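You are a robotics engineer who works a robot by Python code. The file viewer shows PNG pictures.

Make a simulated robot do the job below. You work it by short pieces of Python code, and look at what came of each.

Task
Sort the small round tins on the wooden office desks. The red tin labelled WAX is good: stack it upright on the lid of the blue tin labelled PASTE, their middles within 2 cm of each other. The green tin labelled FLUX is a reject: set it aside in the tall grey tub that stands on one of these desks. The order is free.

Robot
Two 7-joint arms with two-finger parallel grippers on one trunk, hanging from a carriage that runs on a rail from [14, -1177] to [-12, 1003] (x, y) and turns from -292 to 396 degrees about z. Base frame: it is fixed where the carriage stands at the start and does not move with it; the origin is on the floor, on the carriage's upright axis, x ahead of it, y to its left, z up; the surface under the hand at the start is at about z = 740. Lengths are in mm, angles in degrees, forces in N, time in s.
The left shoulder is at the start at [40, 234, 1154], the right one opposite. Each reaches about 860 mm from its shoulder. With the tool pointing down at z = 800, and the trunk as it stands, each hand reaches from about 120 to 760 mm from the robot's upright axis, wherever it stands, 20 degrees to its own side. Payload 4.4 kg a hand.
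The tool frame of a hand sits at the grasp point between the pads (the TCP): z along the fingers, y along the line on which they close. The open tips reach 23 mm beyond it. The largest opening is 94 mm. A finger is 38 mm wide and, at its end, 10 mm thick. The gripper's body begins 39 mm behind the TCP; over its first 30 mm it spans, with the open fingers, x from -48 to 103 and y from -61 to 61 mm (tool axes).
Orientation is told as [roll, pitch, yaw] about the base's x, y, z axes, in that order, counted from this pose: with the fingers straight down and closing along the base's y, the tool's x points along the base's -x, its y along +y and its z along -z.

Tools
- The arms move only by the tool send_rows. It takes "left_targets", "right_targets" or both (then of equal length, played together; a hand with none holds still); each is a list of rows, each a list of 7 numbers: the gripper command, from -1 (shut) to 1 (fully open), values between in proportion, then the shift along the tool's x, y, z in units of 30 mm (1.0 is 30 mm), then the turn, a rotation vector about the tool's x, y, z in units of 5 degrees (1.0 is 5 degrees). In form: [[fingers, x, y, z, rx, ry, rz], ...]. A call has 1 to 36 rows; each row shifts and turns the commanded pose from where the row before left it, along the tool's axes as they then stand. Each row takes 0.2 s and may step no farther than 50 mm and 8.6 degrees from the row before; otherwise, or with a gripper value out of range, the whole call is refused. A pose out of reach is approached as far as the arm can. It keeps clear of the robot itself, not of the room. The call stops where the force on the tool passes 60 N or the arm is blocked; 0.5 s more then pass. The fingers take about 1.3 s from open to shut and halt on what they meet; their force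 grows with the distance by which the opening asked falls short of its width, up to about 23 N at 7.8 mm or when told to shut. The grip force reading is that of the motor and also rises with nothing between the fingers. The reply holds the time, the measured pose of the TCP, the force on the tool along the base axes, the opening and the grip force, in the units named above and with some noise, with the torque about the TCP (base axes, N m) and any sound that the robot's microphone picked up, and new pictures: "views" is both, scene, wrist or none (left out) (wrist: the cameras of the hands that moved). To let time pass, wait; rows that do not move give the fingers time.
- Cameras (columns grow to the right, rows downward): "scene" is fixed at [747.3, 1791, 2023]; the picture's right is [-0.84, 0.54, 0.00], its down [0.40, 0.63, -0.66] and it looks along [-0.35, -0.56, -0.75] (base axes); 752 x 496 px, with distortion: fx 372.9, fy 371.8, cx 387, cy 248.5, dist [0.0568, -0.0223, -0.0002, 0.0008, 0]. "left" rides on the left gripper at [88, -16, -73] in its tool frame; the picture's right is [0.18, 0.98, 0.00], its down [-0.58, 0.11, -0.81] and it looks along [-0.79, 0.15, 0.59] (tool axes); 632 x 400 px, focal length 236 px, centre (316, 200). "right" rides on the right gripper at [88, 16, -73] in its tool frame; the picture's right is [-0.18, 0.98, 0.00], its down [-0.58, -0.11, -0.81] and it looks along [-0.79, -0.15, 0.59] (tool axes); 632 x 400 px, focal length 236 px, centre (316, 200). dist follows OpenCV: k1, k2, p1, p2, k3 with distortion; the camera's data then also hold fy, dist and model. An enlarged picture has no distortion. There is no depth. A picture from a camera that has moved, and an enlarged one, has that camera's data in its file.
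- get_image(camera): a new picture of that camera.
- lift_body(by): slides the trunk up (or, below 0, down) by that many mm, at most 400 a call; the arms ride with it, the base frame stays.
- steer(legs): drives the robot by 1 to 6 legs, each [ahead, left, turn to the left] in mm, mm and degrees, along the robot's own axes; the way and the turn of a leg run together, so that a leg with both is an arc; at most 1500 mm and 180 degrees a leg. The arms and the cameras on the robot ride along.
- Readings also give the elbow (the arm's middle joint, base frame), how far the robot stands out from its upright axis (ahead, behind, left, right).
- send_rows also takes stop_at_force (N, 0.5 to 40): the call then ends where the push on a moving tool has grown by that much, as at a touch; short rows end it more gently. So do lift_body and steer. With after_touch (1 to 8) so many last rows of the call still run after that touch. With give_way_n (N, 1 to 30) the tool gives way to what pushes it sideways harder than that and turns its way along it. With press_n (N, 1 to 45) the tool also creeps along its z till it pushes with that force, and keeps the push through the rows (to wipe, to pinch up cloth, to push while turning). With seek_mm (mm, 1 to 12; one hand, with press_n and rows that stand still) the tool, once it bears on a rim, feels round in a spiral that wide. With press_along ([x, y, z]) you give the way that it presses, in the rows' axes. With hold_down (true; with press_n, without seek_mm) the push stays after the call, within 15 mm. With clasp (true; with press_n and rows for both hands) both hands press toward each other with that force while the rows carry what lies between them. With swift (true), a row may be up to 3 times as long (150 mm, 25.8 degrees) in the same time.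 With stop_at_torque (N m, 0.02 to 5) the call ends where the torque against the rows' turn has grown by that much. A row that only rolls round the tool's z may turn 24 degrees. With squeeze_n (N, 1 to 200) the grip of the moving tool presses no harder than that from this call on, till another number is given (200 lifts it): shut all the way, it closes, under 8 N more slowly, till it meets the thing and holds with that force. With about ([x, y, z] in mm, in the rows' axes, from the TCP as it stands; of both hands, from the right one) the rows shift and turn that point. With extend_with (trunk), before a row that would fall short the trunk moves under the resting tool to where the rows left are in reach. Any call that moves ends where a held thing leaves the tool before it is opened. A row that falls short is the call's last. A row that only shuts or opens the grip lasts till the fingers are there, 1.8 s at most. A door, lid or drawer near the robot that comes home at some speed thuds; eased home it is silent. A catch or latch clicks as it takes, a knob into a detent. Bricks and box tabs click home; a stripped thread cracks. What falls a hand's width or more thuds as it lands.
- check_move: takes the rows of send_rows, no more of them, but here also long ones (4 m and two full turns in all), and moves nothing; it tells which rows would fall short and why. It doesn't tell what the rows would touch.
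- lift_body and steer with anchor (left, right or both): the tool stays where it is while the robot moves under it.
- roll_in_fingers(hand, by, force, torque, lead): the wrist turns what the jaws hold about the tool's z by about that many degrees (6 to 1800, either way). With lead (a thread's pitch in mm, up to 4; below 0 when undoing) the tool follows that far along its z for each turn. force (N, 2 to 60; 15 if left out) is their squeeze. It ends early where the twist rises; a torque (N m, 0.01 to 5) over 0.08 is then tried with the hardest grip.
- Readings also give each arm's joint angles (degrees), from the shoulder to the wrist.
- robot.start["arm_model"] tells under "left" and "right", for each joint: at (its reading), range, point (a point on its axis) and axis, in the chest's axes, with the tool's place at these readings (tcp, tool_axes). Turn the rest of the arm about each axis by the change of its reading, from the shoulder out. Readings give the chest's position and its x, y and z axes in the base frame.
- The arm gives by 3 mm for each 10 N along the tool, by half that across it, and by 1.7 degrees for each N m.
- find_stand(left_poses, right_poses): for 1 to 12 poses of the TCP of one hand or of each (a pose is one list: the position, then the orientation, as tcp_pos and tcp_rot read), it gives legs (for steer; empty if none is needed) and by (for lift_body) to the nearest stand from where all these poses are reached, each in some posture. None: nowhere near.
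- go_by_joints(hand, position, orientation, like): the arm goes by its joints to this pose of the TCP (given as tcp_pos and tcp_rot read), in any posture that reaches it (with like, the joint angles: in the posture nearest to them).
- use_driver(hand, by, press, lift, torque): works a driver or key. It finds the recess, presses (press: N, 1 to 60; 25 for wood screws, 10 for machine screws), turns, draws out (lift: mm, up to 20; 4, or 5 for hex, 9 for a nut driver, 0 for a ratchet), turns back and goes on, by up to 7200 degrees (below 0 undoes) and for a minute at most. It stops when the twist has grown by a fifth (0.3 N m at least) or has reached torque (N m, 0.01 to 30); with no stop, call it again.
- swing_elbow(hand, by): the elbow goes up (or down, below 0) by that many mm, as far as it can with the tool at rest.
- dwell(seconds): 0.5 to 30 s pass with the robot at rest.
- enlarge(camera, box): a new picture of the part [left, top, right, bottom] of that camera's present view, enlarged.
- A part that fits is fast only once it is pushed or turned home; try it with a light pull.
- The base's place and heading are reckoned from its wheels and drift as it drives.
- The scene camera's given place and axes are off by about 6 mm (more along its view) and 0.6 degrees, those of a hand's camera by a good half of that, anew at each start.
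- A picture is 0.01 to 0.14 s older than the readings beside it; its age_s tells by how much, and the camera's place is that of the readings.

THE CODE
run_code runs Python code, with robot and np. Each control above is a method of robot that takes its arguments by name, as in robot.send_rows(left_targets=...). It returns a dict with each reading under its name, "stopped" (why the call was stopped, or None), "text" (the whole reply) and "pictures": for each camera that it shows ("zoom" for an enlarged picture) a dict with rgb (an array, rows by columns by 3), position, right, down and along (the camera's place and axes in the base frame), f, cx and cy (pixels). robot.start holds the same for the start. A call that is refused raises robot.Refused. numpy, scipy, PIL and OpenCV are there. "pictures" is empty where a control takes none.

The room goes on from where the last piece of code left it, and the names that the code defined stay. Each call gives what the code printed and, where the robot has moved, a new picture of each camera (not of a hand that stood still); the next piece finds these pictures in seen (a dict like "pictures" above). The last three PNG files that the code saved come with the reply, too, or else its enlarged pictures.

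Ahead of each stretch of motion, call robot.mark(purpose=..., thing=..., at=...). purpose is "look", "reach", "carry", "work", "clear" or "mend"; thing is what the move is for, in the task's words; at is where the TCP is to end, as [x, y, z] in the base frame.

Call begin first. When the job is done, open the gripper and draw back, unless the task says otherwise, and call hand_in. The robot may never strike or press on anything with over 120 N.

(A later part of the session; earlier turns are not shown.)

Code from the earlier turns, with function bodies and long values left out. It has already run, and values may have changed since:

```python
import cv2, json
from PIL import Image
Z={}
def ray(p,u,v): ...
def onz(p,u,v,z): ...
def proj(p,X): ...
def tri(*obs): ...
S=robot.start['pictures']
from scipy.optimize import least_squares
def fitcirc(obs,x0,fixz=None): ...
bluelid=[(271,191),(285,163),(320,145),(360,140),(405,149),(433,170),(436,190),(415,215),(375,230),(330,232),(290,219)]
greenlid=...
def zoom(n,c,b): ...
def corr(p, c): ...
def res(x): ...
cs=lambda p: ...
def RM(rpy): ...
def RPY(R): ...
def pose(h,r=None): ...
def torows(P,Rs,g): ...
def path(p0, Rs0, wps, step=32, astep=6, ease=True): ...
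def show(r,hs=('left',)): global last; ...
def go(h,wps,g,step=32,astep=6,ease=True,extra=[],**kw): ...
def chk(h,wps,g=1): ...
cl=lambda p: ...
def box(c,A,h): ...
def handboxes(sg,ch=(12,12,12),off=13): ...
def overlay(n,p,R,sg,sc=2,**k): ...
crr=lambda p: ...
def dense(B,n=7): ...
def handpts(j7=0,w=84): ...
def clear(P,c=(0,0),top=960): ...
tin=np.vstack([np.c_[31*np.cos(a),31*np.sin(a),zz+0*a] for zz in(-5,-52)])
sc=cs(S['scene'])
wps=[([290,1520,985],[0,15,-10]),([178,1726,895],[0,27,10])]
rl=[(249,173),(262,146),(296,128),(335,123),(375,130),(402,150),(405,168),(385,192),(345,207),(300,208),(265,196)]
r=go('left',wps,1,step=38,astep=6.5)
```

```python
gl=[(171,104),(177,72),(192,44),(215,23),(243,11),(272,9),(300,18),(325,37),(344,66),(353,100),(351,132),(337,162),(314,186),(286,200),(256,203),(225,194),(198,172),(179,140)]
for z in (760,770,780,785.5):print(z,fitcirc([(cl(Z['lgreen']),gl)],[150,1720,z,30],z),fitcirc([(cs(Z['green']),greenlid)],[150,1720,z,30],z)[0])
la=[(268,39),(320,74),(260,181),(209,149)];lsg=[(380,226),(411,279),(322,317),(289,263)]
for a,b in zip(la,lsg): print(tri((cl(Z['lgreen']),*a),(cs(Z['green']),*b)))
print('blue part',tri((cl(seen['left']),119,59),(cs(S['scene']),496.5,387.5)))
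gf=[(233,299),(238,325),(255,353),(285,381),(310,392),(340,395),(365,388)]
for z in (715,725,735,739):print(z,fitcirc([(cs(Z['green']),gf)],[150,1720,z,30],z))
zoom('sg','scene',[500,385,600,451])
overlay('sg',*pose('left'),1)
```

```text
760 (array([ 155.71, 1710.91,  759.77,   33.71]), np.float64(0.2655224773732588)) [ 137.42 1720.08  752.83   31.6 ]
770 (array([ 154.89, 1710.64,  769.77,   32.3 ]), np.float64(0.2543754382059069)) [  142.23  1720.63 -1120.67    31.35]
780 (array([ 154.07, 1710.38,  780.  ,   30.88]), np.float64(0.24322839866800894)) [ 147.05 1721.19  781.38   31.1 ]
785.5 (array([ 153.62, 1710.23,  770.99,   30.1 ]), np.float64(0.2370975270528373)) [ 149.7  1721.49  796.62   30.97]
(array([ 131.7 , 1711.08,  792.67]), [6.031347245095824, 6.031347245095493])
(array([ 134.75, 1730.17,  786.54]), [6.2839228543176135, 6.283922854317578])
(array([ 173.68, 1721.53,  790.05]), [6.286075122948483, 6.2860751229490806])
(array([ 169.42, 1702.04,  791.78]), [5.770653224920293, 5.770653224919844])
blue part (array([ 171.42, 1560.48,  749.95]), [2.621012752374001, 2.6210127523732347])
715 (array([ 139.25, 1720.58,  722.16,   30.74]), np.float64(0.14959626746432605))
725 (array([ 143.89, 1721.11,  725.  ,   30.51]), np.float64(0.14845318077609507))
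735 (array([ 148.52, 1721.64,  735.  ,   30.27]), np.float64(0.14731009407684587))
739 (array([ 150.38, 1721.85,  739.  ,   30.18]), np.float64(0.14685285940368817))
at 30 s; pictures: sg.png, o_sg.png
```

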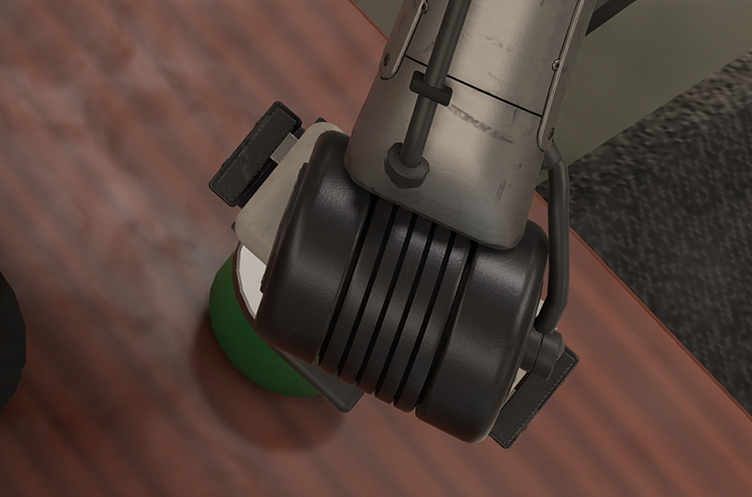

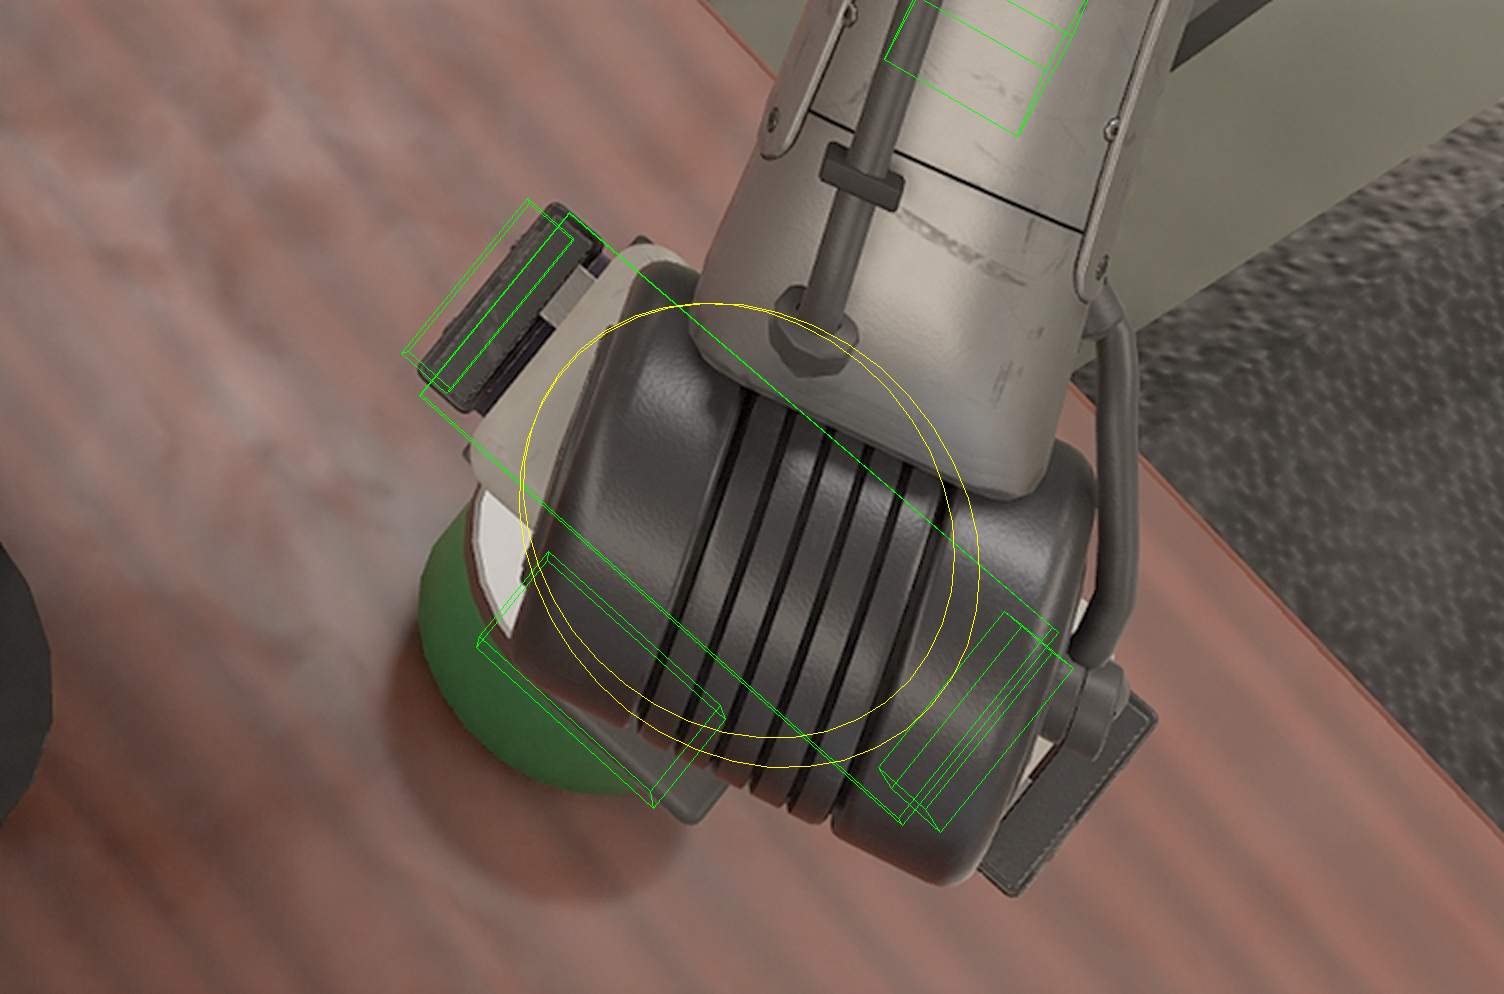

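```python
robot.mark(purpose='reach',thing='green tin labelled FLUX',at=[152,1710,792])
og=[0,27,10]
r=go('left',[([158,1711.5,835],og),([152,1710,792],og)],1,step=22)
zoom('lgreen2','left',[190,80,442,240])
```

```text
t 31.7 stopped None [-10.8, 981.0, -0.3] [-11.4, 979.0, 1294.1]
left tcp_pos=[152.7, 1709.6, 791.9] tcp_rot=[0.2, 26.8, 10.3] ft_force=[-0.1, -0.4, 0.4] ft_torque=[0.0, 0.0, -0.01] grip_width=93.4 gripper_force=0.0 joint angles=[33.4, 76.5, -97.9, 54.1, 112.9, -58.3, -20.5] elbow=[93.1, 1572.0, 1193.5]
at 32 s; pictures: scene, left, lgreen2.png
```

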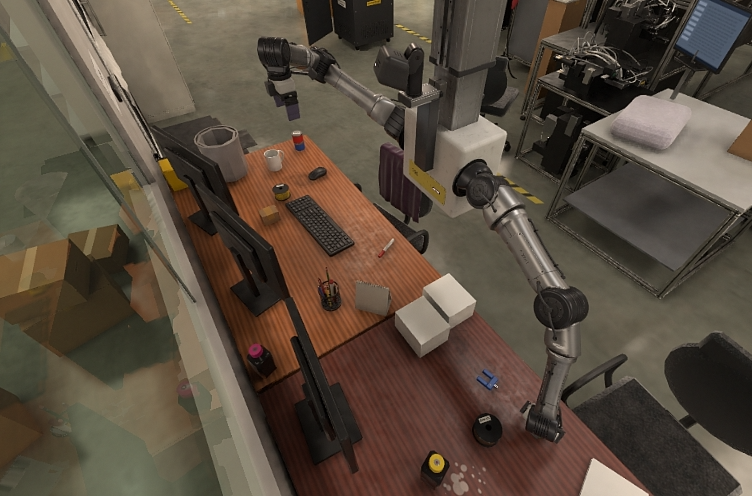

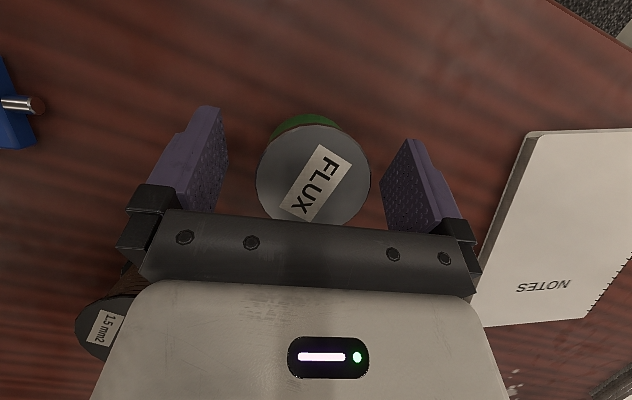

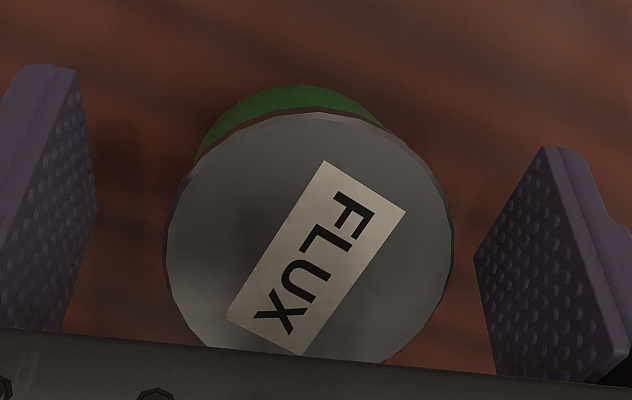

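```python
la2=[(324,160),(406,210),(301,355),(226,317)]
Q=[tri((cl(Z['lgreen']),*a),(cl(Z['lgreen2']),*b)) for a,b in zip(la,la2)]
for q in Q:print(q)
gl2=[(163,260),(168,218),(181,182),(204,153),(234,130),(270,116),(310,112),(349,117),(386,132),(417,156),(441,190),(454,232),(451,275),(436,315),(405,350),(172,302),(193,337)]
cg=fitcirc([(cl(Z['lgreen']),gl),(cl(Z['lgreen2']),gl2)],[153,1710,783,30]);print(cg)
m=np.mean([q[0] for q in Q],0);print(m)
if 780<m[2]<792 and np.linalg.norm(m[:2]-[154.5,1710])<4:
    r=robot.send_rows(left_targets=[[-1,0,0,0,0,0,0]]);show(r)
```

```text
(array([ 132.15, 1705.35,  785.12]), [0.28615865500377086, 0.2861586550040712])
(array([ 136.24, 1724.35,  785.32]), [0.2269582295104768, 0.2269582295101964])
(array([ 175.78, 1715.96,  782.99]), [0.32584958603624065, 0.3258495860363176])
(array([ 170.62, 1696.67,  784.43]), [0.7433264012782552, 0.7433264012776335])
(array([ 153.56, 1710.47,  784.02,   30.37]), np.float64(0.3282293609482355))
[ 153.7  1710.58  784.47]
t 33.2 stopped None [-10.8, 981.0, -0.3] [-11.3, 979.1, 1294.1]
left tcp_pos=[152.9, 1709.8, 792.1] tcp_rot=[0.3, 26.7, 10.3] ft_force=[-0.5, 0.0, 0.6] mean force=[-0.12, -0.15, 0.17] ft_torque=[0.0, -0.01, 0.02] grip_width=61.6 gripper_force=23.0 joint angles=[33.4, 76.6, -97.9, 54.2, 112.8, -58.3, -20.4] elbow=[94.4, 1572.4, 1193.3]
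at 33 s; pictures: scene, left
```

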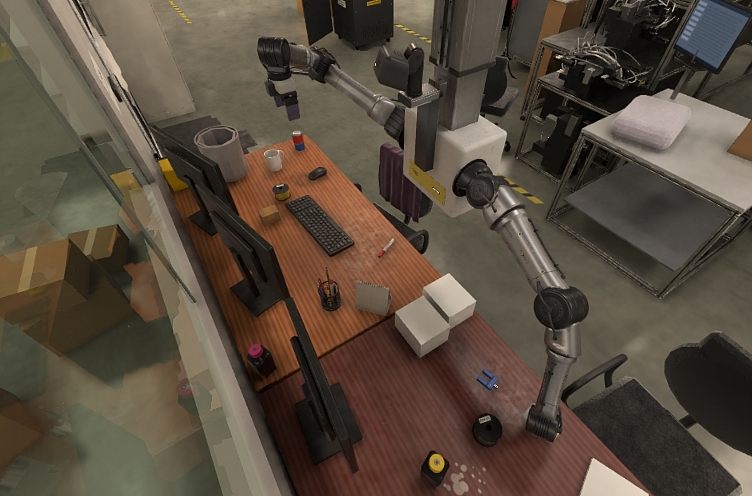

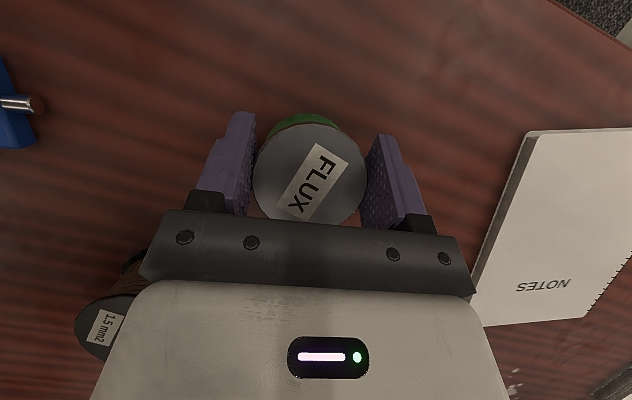

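```python
Gg=seen['left']
robot.mark(purpose='carry',thing='green tin labelled FLUX',at=[550,-140,866])
wps=[([158,1700,880],[0,27,10]),([270,1510,1010],[0,27,-8]),([400,1230,1050],[0,27,-30])]
t=chk('left',wps+[([535,1140,1045],[0,27,-40]),([535,1140,865],[0,27,-40])],-1);print(t)
print(onz(cs(S['scene']),195,110,0))
if 'every row' in t:
    r=go('left',wps,-1,step=32)
```

```text
every row is in reach
[  435.65 -2546.02     0.  ]
t 38.1 stopped None [-10.8, 981.0, -0.3] [-11.3, 979.1, 1293.7]
left tcp_pos=[402.7, 1231.2, 1052.7] tcp_rot=[-0.1, 27.2, -30.1] ft_force=[-0.2, -0.9, -0.9] ft_torque=[0.0, 0.05, 0.03] grip_width=61.6 gripper_force=23.1 joint angles=[81.7, 48.2, -95.6, 111.5, 96.0, -103.6, 35.2] elbow=[301.8, 1472.1, 1252.0]
at 38 s; pictures: scene, left
```

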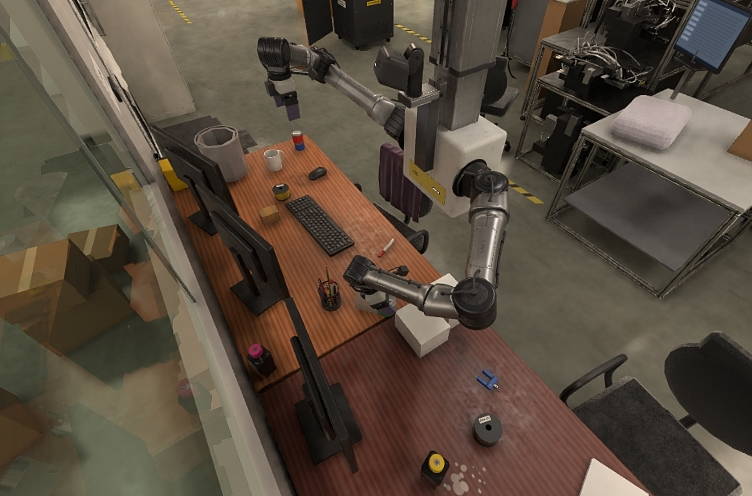

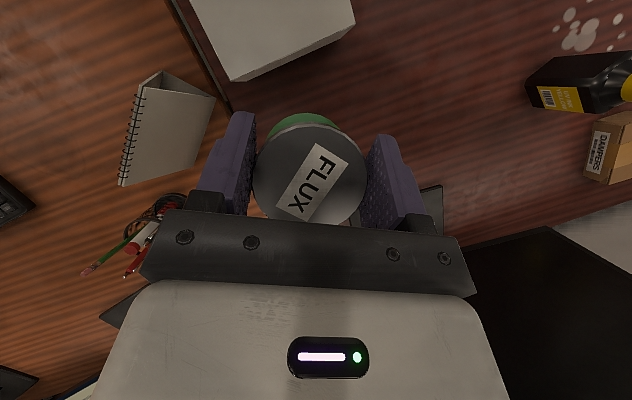

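```python
r=robot.steer(legs=[[22,-1280,0]]);show(r)
for yw in (-22,-44):
    print(chk('left',[([548,-137,1040],[0,27,yw]),([550,-138,865],[0,27,yw])],-1))
zoom('s5','scene',[170,75,290,160])
overlay('s5',*pose('left'),1)
```

```text
t 44.4 stopped None [3.2, -314.9, -0.9] [4.3, -313.9, 1293.6]
left tcp_pos=[418.6, -65.7, 1052.1] tcp_rot=[-0.1, 27.1, -30.5] ft_force=[1.2, -0.3, -1.8] ft_torque=[0.01, 0.05, 0.0] grip_width=61.6 gripper_force=23.1 joint angles=[81.7, 48.3, -95.5, 111.5, 96.0, -103.6, 35.1] elbow=[321.0, 176.4, 1251.3]
every row is in reach
every row is in reach
at 44 s; pictures: scene, right, left, s5.png, o_s5.png
```

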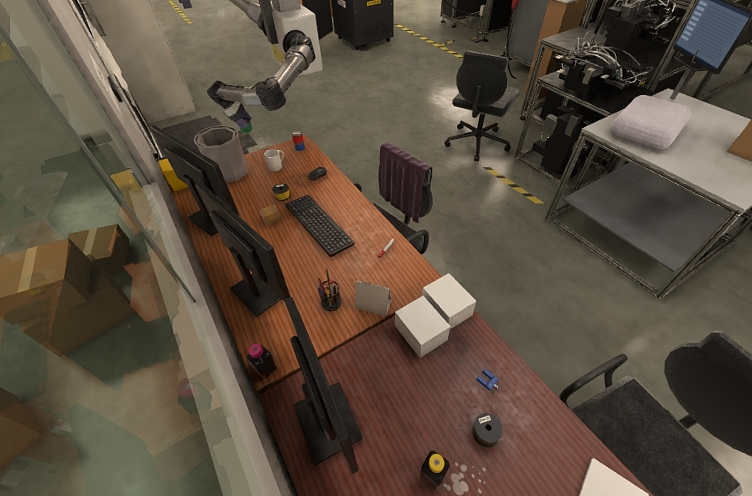

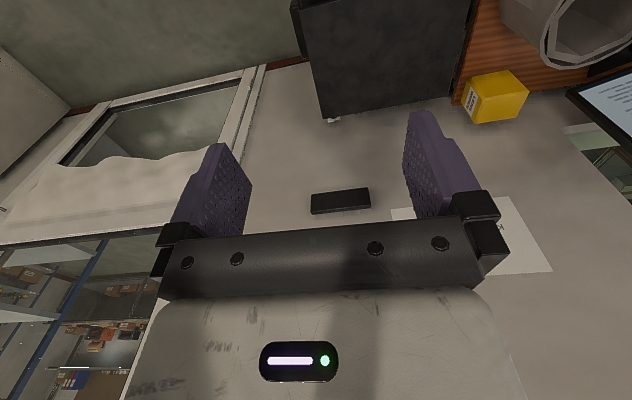

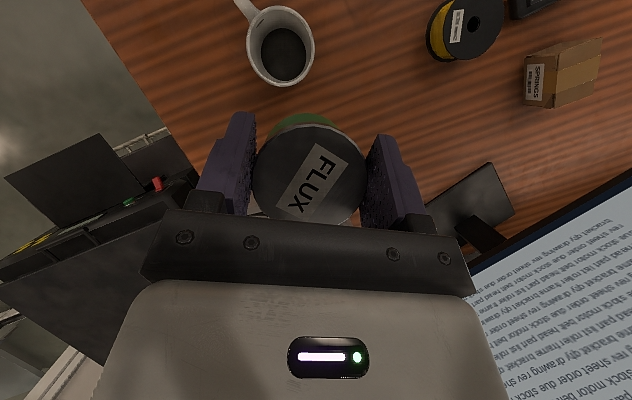

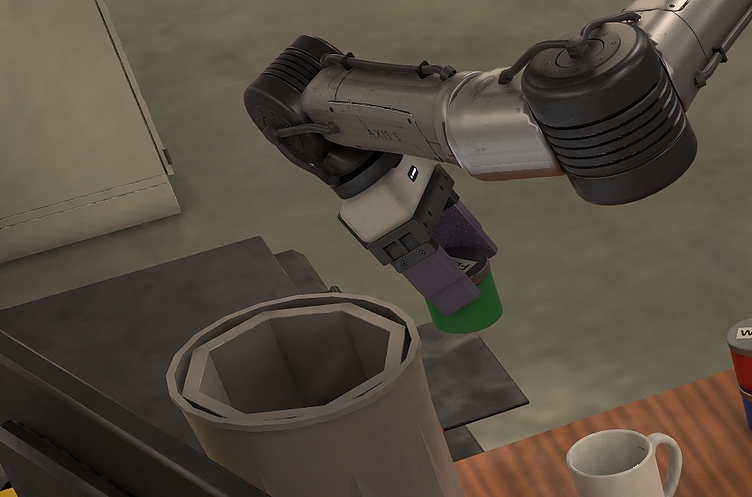

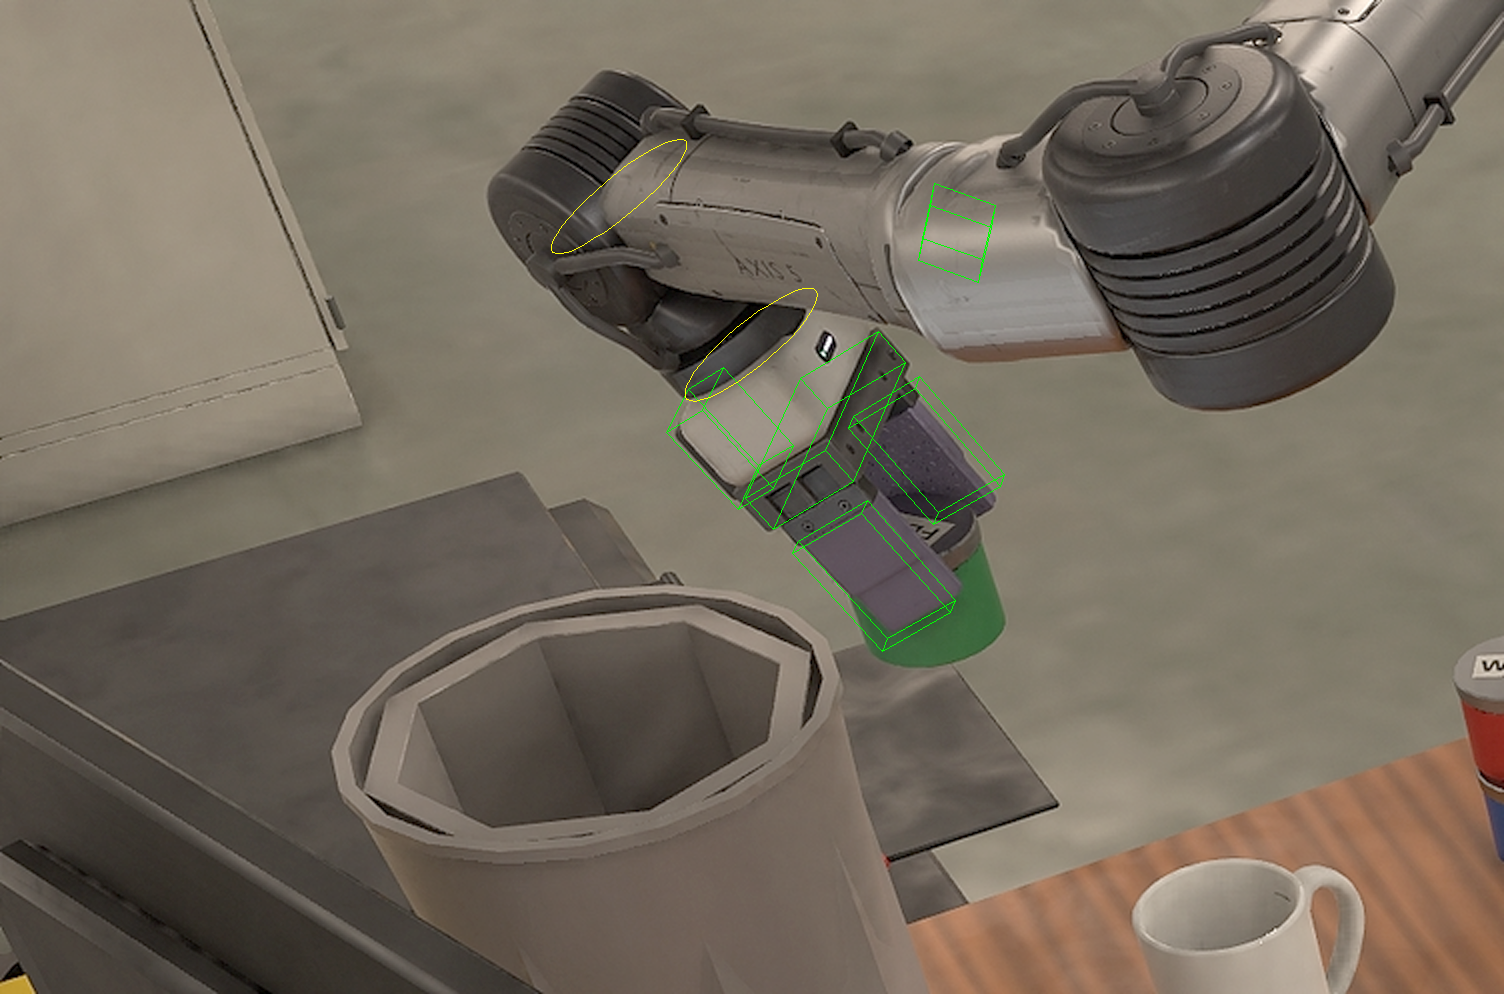

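```python
ot=[0,27,-44]
r=go('left',[([520,-120,1047],[0,27,-41]),([549,-136,1020],ot)],-1,step=26)
L6=seen['left']
Image.fromarray(L6['rgb']).resize((1264,800),Image.LANCZOS).save('l6.png')
zoom('r6','right',[490,0,632,90])
zoom('s6','scene',[165,85,270,155])
```

```text
t 46.6 stopped None [3.3, -314.6, -0.9] [3.7, -312.8, 1294.5]
left tcp_pos=[548.9, -133.6, 1020.3] tcp_rot=[-0.2, 27.3, -43.9] ft_force=[0.1, 0.0, -1.0] ft_torque=[0.02, -0.02, 0.0] grip_width=61.6 gripper_force=22.9 joint angles=[85.3, 25.7, -104.1, 78.8, 94.0, -100.0, 10.5] elbow=[395.2, 52.6, 1256.7]
at 47 s; pictures: scene, left, l6.png, r6.png, s6.png
```

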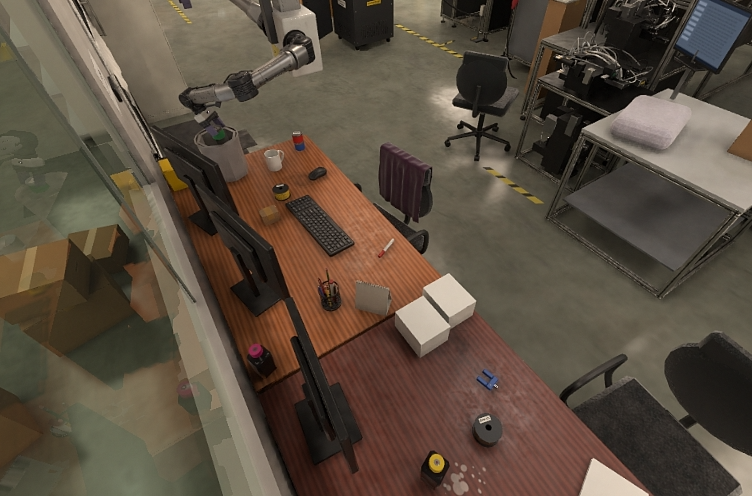

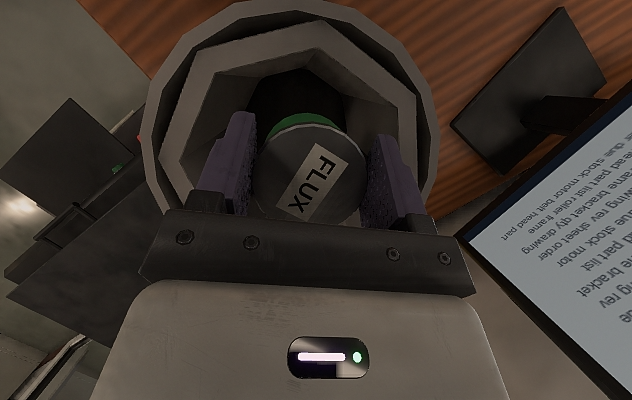

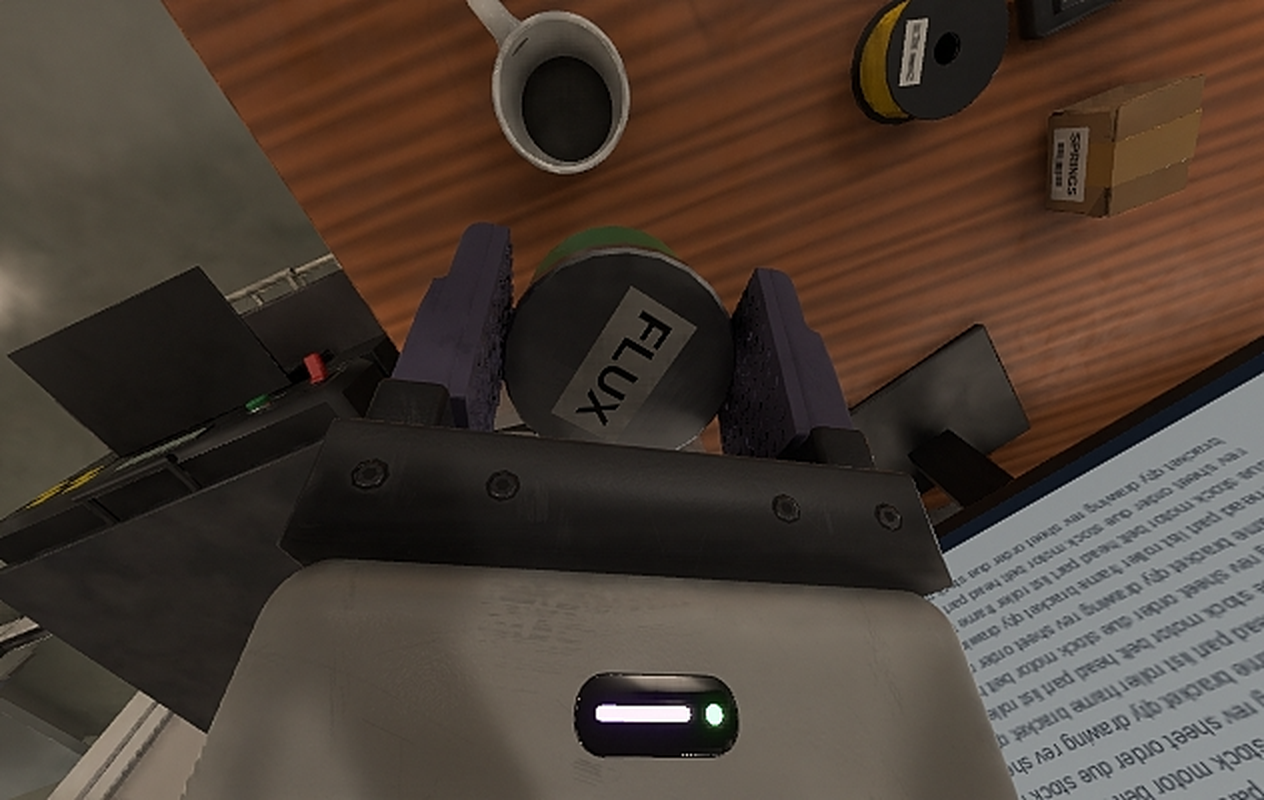

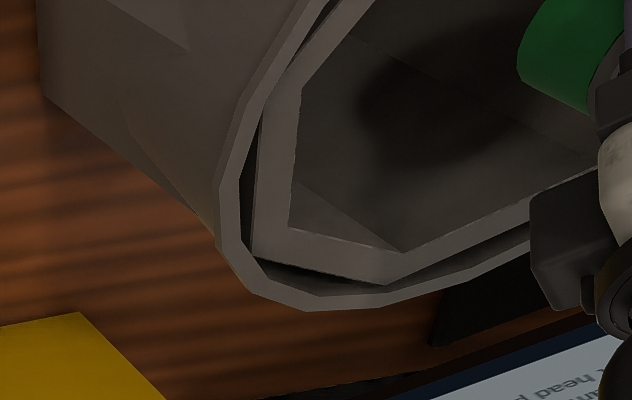

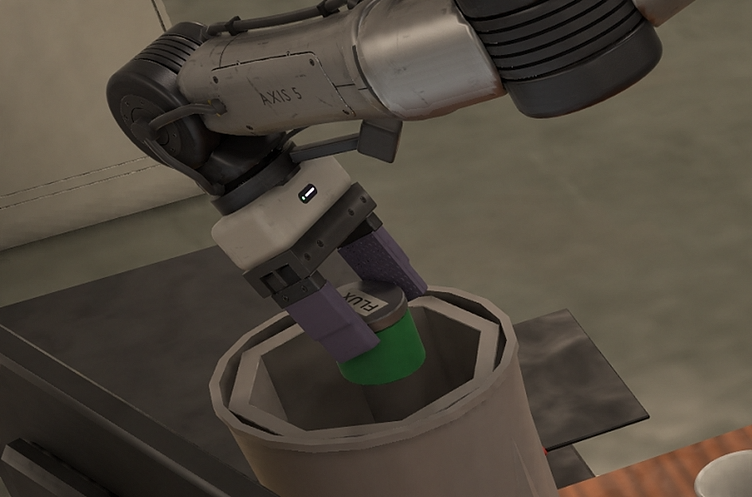

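```python
zoom('l6','left',[125,0,457,210])
im=(255*(Z['l6']['rgb']/255.)**.55).astype(np.uint8)
Image.fromarray(im).resize((1264,800),Image.LANCZOS).save('l6.png')
a=np.radians(np.arange(8)*45+.7)
print(2*proj(cl(Z['l6']),np.c_[562+85*np.cos(a),-149+85*np.sin(a),958+0*a]))
```

```text
[[ 886.37  949.81]
 [1069.87  733.23]
 [1054.09  412.28]
 [ 749.11  176.33]
 [ 347.72  278.47]
 [ 208.48  619.59]
 [ 353.46  901.97]
 [ 618.58 1011.5 ]]
at 47 s; pictures: l6.png
```

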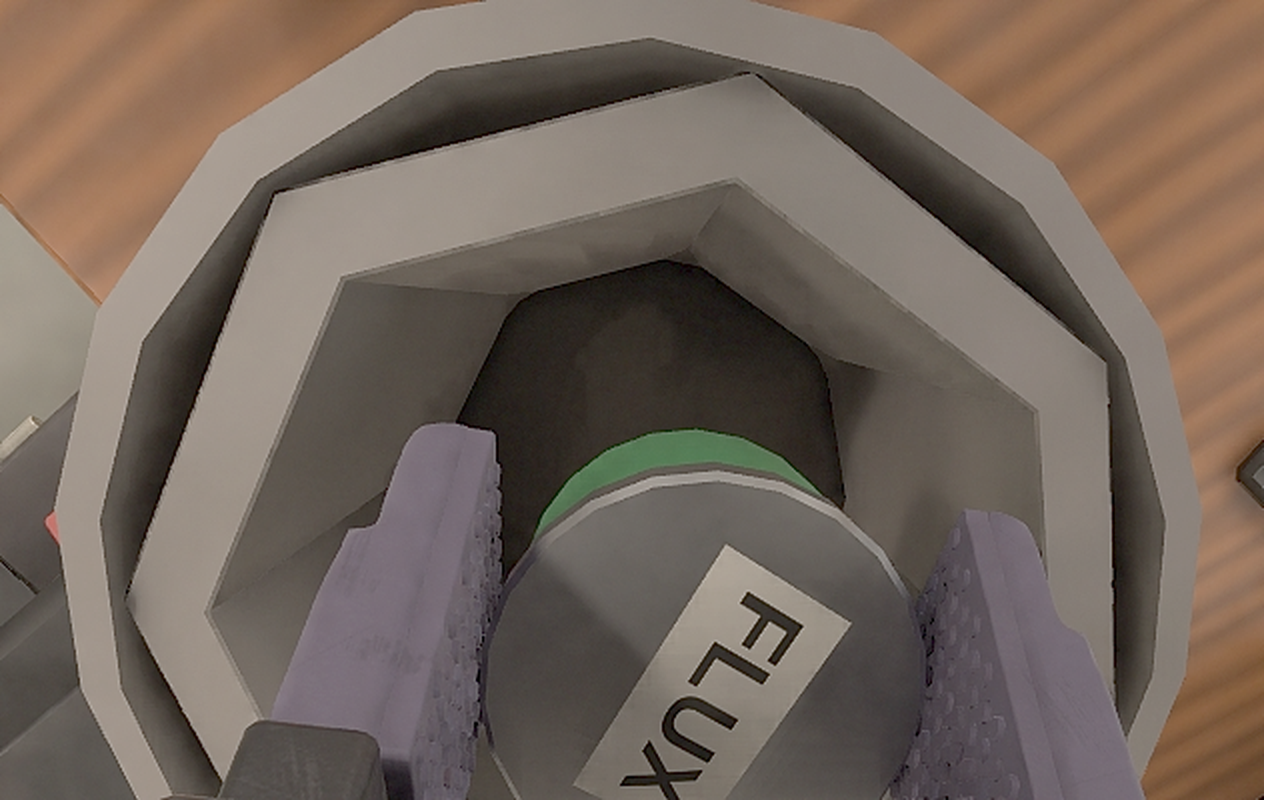

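```python
pts=np.array([(1038,410),(737,179),(342,277),(206,612)])/2;ang=[90,135,180,225]
def f(x,R):
    a=np.radians(np.array(ang)+x[3]);return (proj(cl(Z['l6']),np.c_[x[0]+R*np.cos(a),x[1]+R*np.sin(a),x[2]+0*a])-pts).ravel()
for R in (83.5,85,86):
    s=least_squares(f,[562,-149,958,0],args=(R,));print(R,s.x,s.fun)
s=least_squares(f,[562,-149,958,0],args=(84.7,));T=s.x
print([onz(cl(Z['l6']),u/2,v/2,z)[:2]-T[:2] for z in (742,760) for u,v in [(690,257),(517,296),(825,360)]])
NA=np.radians(np.arange(8)*45+22.5+T[3]);NN=np.c_[np.cos(NA),np.sin(NA)]
H=np.vstack([handpts(10,80),handpts(-10,80),dense(box([-38,0,-63],np.eye(3),np.array([10,22,20])))])
for tilt in (25,27,29):
  for yaw in (-44,-34,-54):
    best=None
    P=np.vstack([H@RM([0,tilt,yaw]).T,tin])
    for x in range(-26,6,1):
        for y in range(-6,26,1):
            z=best[0]-1 if best else 900
            while z>790 and clear(P+[x,y,z],top=958).min()>=7:
                best=(z,x,y,yaw); z-=1
    if best:
        c=clear(P+[best[1],best[2],best[0]],top=958)
        print(tilt,best,min(clear(P+[best[1],best[2],z],top=958).min() for z in range(best[0],1020,3)),H[np.argsort(c)[:3]].tolist())
```

```text
83.5 [ 559.89 -149.77  957.67    0.56] [-0.22  0.26 -0.09 -0.5   0.43  0.06 -0.16  0.25]
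85 [ 560.84 -150.41  954.7     0.56] [-0.22  0.26 -0.09 -0.5   0.43  0.06 -0.16  0.25]
86 [ 561.48 -150.84  952.71    0.56] [-0.22  0.26 -0.09 -0.5   0.43  0.06 -0.16  0.25]
[array([-57.9 ,  60.32]), array([-83.73,  -0.26]), array([ 0.62, 83.72]), array([-57.72,  59.18]), array([-82.32,   1.46]), array([-1.96, 81.47])]
25 (867, -9, 7, -44) 7.087737010563996 [[93.58999999999999, -29.229999999999997, -63.870000000000005], [93.58999999999999, -29.229999999999997, -63.870000000000005], [93.58999999999999, -29.229999999999997, -63.870000000000005]]
25 (865, -10, 3, -34) 7.0228528058157105 [[93.58999999999999, -29.229999999999997, -63.870000000000005], [93.58999999999999, -29.229999999999997, -63.870000000000005], [93.58999999999999, -29.229999999999997, -63.870000000000005]]
25 (862, -3, 11, -54) 7.1200955279255 [[-48.0, 22.0, -83.0], [-48.0, 22.0, -83.0], [-48.0, 22.0, -83.0]]
27 (863, -8, 11, -44) 7.104921706194721 [[93.58999999999999, -29.229999999999997, -63.870000000000005], [93.58999999999999, -29.229999999999997, -63.870000000000005], [93.58999999999999, -29.229999999999997, -63.870000000000005]]
27 (860, -11, 5, -34) 7.239158971812145 [[96.74999999999999, -29.83, -66.23], [96.74999999999999, -29.83, -66.23], [93.58999999999999, -29.229999999999997, -63.870000000000005]]
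27 (860, -6, 11, -54) 7.327023172732267 [[96.74999999999999, -29.83, -66.23], [96.74999999999999, -29.83, -66.23], [93.58999999999999, -29.229999999999997, -63.870000000000005]]
29 (862, -13, 9, -44) 7.06056339039544 [[-32.365914253306606, -6.4379806265322355, -135.0], [-32.365914253306606, -6.4379806265322355, -135.0], [93.58999999999999, -29.229999999999997, -63.870000000000005]]
29 (862, -15, 10, -34) 7.103175416473355 [[-32.365914253306606, 6.437980626532244, -135.0], [-32.365914253306606, 6.437980626532244, -135.0], [93.58999999999999, -29.229999999999997, -63.870000000000005]]
29 (863, -13, 10, -54) 7.062154190045277 [[-32.365914253306606, -6.4379806265322355, -120.0], [-32.365914253306606, -6.4379806265322355, -120.0], [-33.0, 4.0413344371862654e-15, -135.0]]
at 47 s; pictures: none, as the robot has not moved
```

```python
robot.mark(purpose='carry',thing='green tin labelled FLUX',at=[551.3,-139.5,865])
r=go('left',[([551.3,-138.5,960],ot),([551.3,-138.5,895],ot)],-1,step=20)
if not r['stopped'] and np.linalg.norm(r['left_ft_force'])<3.5:
    p,R=pose('left')
    tg=np.array([551.3,-139.5,865]);tg[:2]=p[:2]+.6*(tg[:2]-p[:2])
    r=go('left',[(tg,R)],-1,step=4,ease=False,stop_at_force=3)
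p,R=pose('left');print('clear',clear(H@R.T+p,c=[560.3,-150],top=958).min())
zoom('s7','scene',[170,100,260,160])
zoom('r7','right',[490,0,632,90])
```

```text
t 48.8 stopped None [3.2, -314.6, -0.9] [3.6, -312.9, 1294.2]
left tcp_pos=[552.0, -138.2, 894.8] tcp_rot=[-0.1, 26.8, -44.3] ft_force=[0.3, 0.2, -1.3] ft_torque=[0.04, -0.02, -0.02] grip_width=61.6 gripper_force=22.8 joint angles=[74.2, 19.5, -107.3, 65.6, 87.7, -90.2, 5.3] elbow=[393.1, 15.2, 1186.4]
t 50.8 stopped None [3.2, -314.6, -0.9] [3.6, -312.8, 1294.2]
left tcp_pos=[551.4, -140.2, 865.1] tcp_rot=[-0.2, 26.8, -44.4] ft_force=[-0.2, 0.6, -2.2] ft_torque=[-0.02, 0.0, 0.0] grip_width=61.6 gripper_force=23.2 joint angles=[71.2, 17.4, -107.4, 60.7, 86.4, -88.2, 3.3] elbow=[391.5, -4.7, 1168.1]
clear 7.755721966931944
at 51 s; pictures: scene, left, s7.png, r7.png
```

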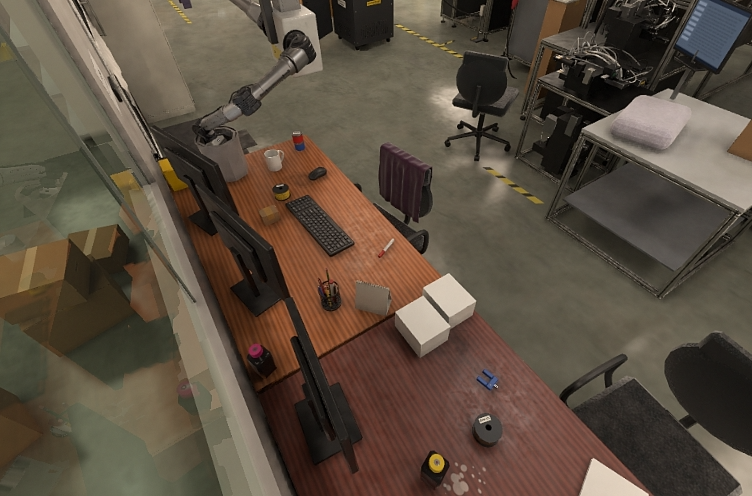

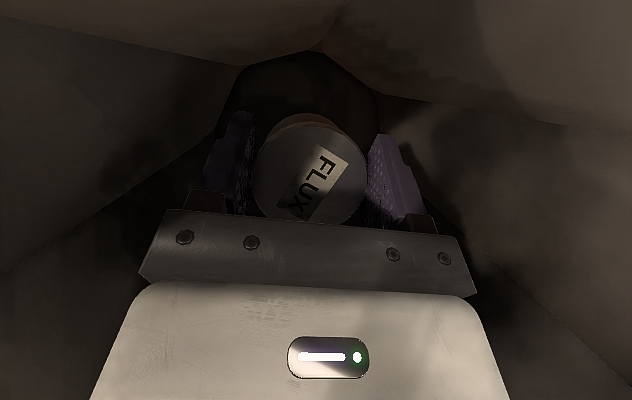

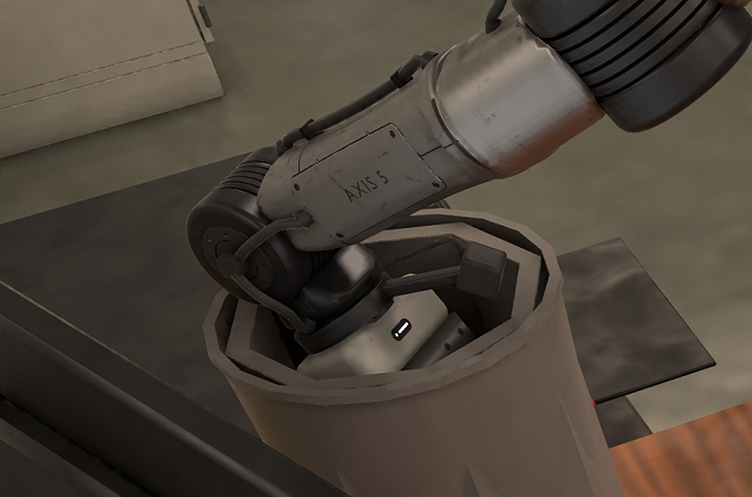

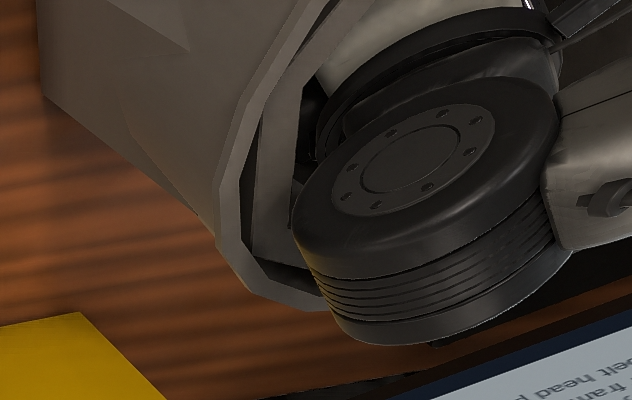

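```python
robot.mark(purpose='clear',thing='green tin labelled FLUX',at=[480,-100,1090])
r=robot.send_rows(left_targets=[[.66,0,0,0,0,0,0]]*2);show(r);print(r['text'][-400:])
zoom('l8','left',[190,20,442,180])
Image.fromarray((255*(Z['l8']['rgb']/255.)**.55).astype(np.uint8)).save('l8.png')
if r['left_grip_width']>72:
    p,R=pose('left')
    r=go('left',[([551.4,-139.8,925],R),([551.4,-139.8,1015],R),([480,-100,1090],[0,20,-40])],.66,step=24)
zoom('s9','scene',[180,100,330,200])
zoom('r9','right',[490,0,632,90])
```

```text
t 52.0 stopped None [3.2, -314.6, -0.9] [3.7, -312.8, 1294.2]
left tcp_pos=[551.4, -139.9, 864.9] tcp_rot=[0.1, 26.8, -44.2] ft_force=[-0.1, -0.7, 0.0] mean force=[0.28, 0.26, -0.69] ft_torque=[0.02, -0.02, 0.0] grip_width=78.4 gripper_force=0.1 joint angles=[71.2, 17.4, -107.5, 60.8, 86.2, -88.2, 3.6] elbow=[391.5, -4.7, 1168.1]
 angles: [131.5, 60.6, -94.8, 103.6, 118.8, -115.0, 48.6]
right_elbow: [194.6, -862.6, 1433.2]
left joints allow a turn about the tool's z of: [170.0, -170.0]
trunk travel left (down, up): [-431.0, 339.0]
robot x, y, heading: [3.2, -314.6, -0.9]
stands out: [663.0, 94.0, 399.0, 618.0]
chest position: [3.7, -312.8, 1294.2]
chest axes: [[0.9999, -0.0133, 0.0], [0.0133, 0.9999, 0.0], [0.0, 0.0, 1.0]]
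t 54.8 stopped None [3.2, -314.6, -0.9] [1.8, -312.9, 1293.2]
left tcp_pos=[478.3, -99.1, 1090.4] tcp_rot=[-0.1, 20.2, -40.1] ft_force=[-0.5, 1.1, -0.5] ft_torque=[0.03, 0.02, -0.01] grip_width=78.4 gripper_force=0.1 joint angles=[90.8, 41.1, -99.5, 104.4, 96.5, -99.6, 24.0] elbow=[353.2, 141.8, 1291.9]
at 55 s; pictures: scene, left, l8.png, s9.png, r9.png
```

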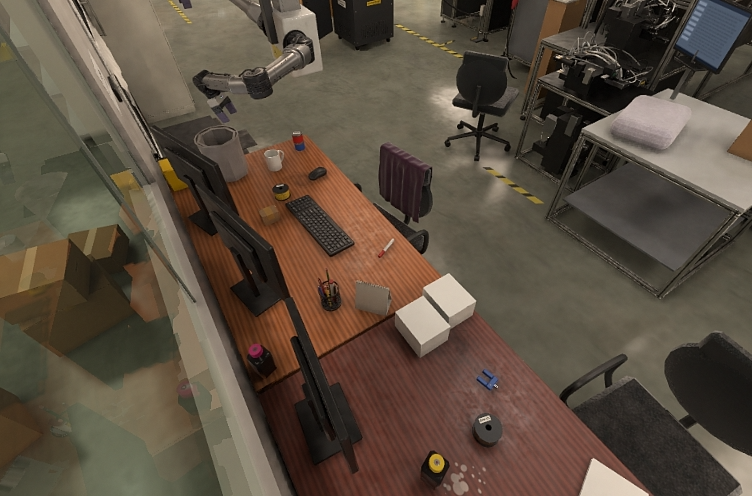

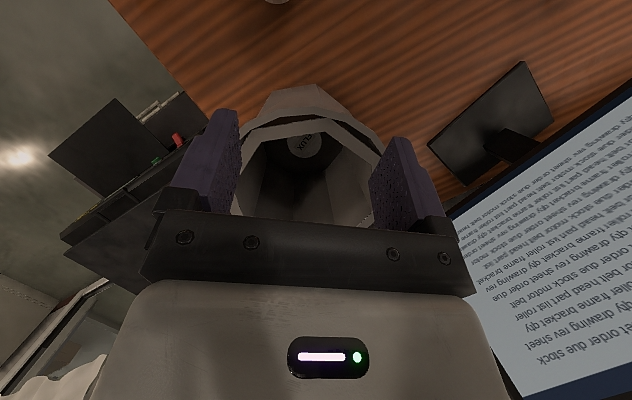

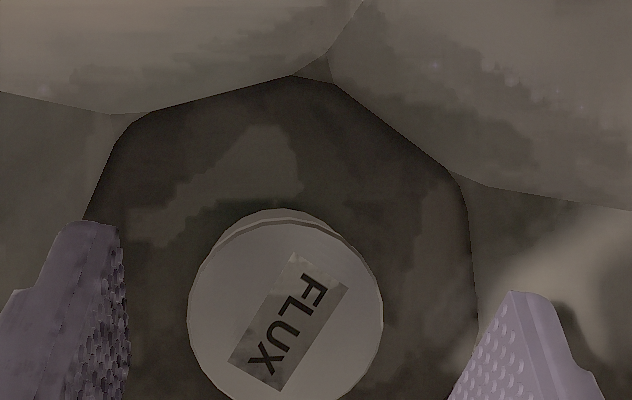

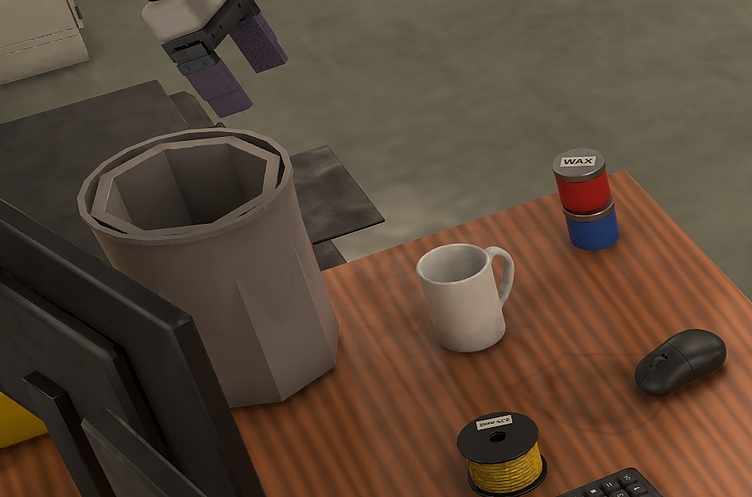

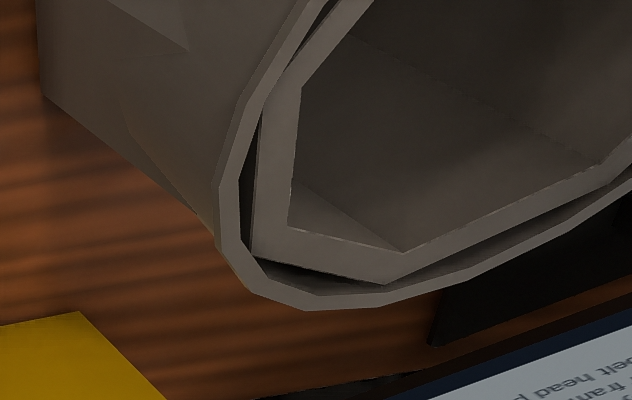

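```python
now=robot.get_image(camera='scene')['pictures']['scene']['rgb']
d=np.abs(cv2.GaussianBlur(now,(3,3),0).astype(int)-cv2.GaussianBlur(S['scene']['rgb'],(3,3),0)).max(2)
im=now.copy();im[d>22]=[0,255,255]
Image.fromarray(im).resize((1504,992)).save('diff.png')
zoom('s10','scene',[275,122,325,155])
print(np.abs(Z['s10']['rgb'].astype(int)-Z['s4']['rgb']).mean())
```

```text
7.2220218473964355
at 55 s; pictures: diff.png, s10.png
```

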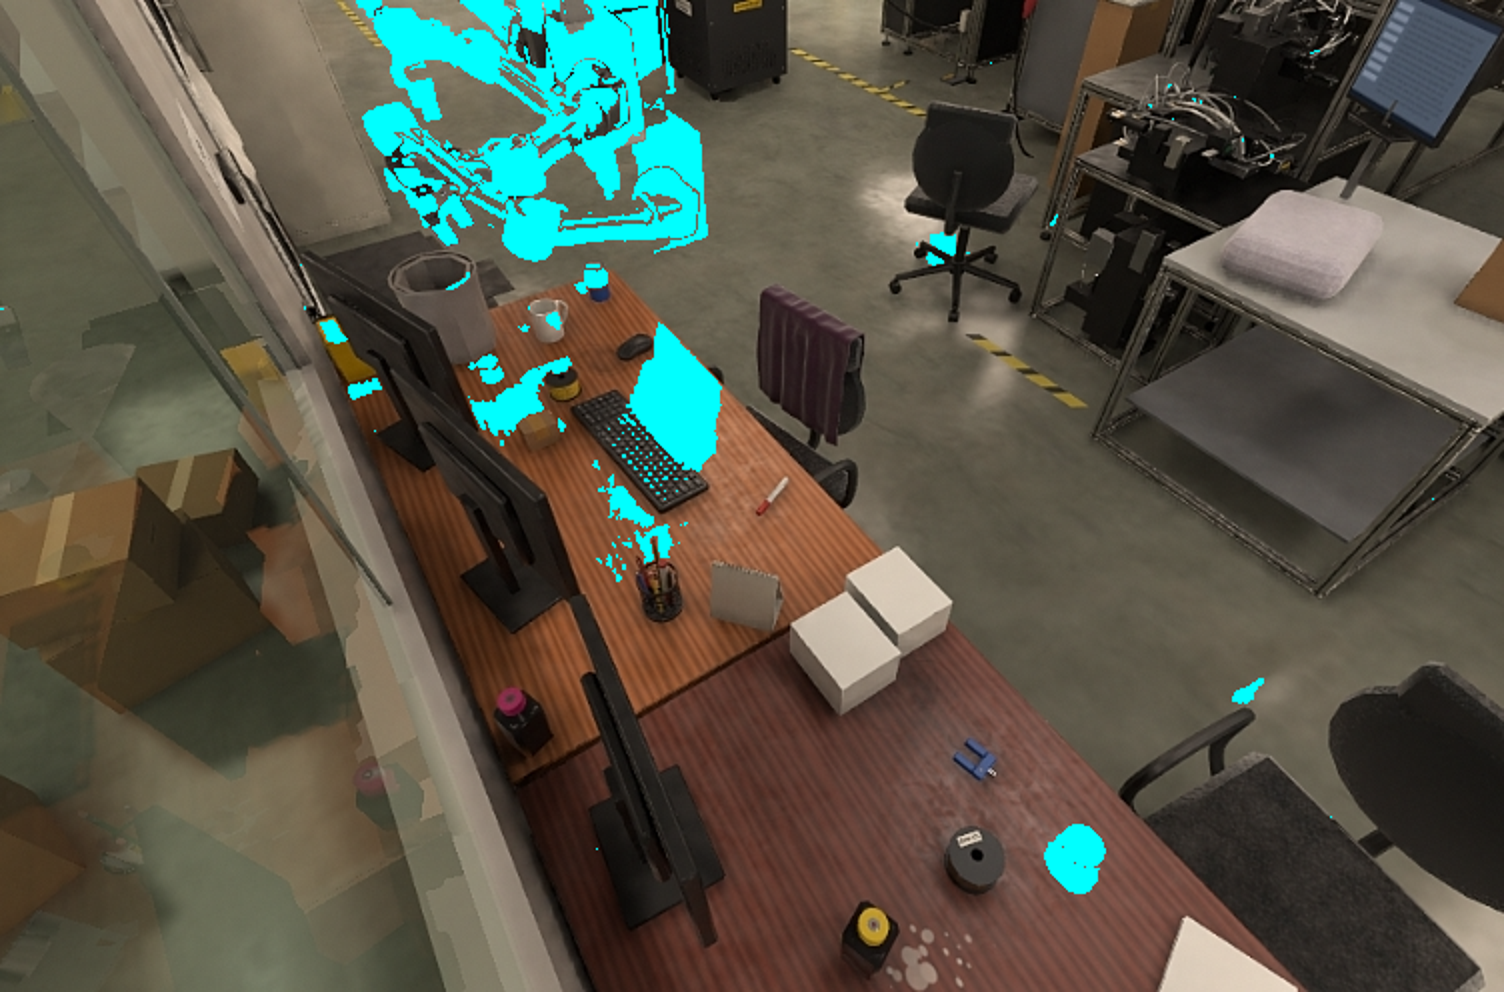

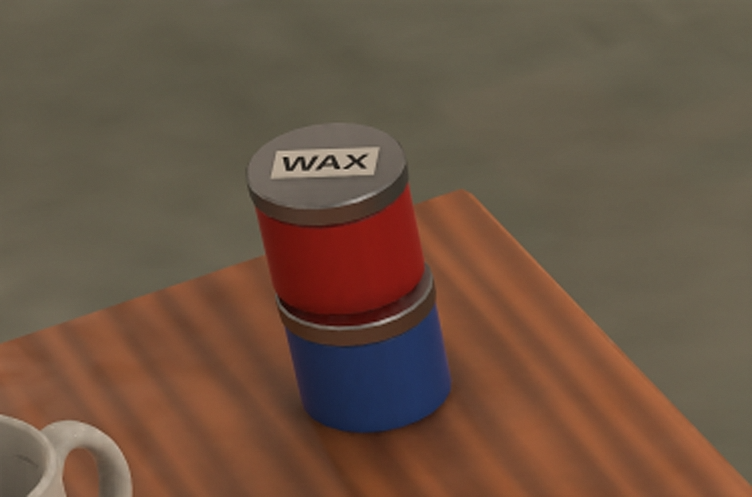

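Request:
hand_in()

```text
Handed in.
```

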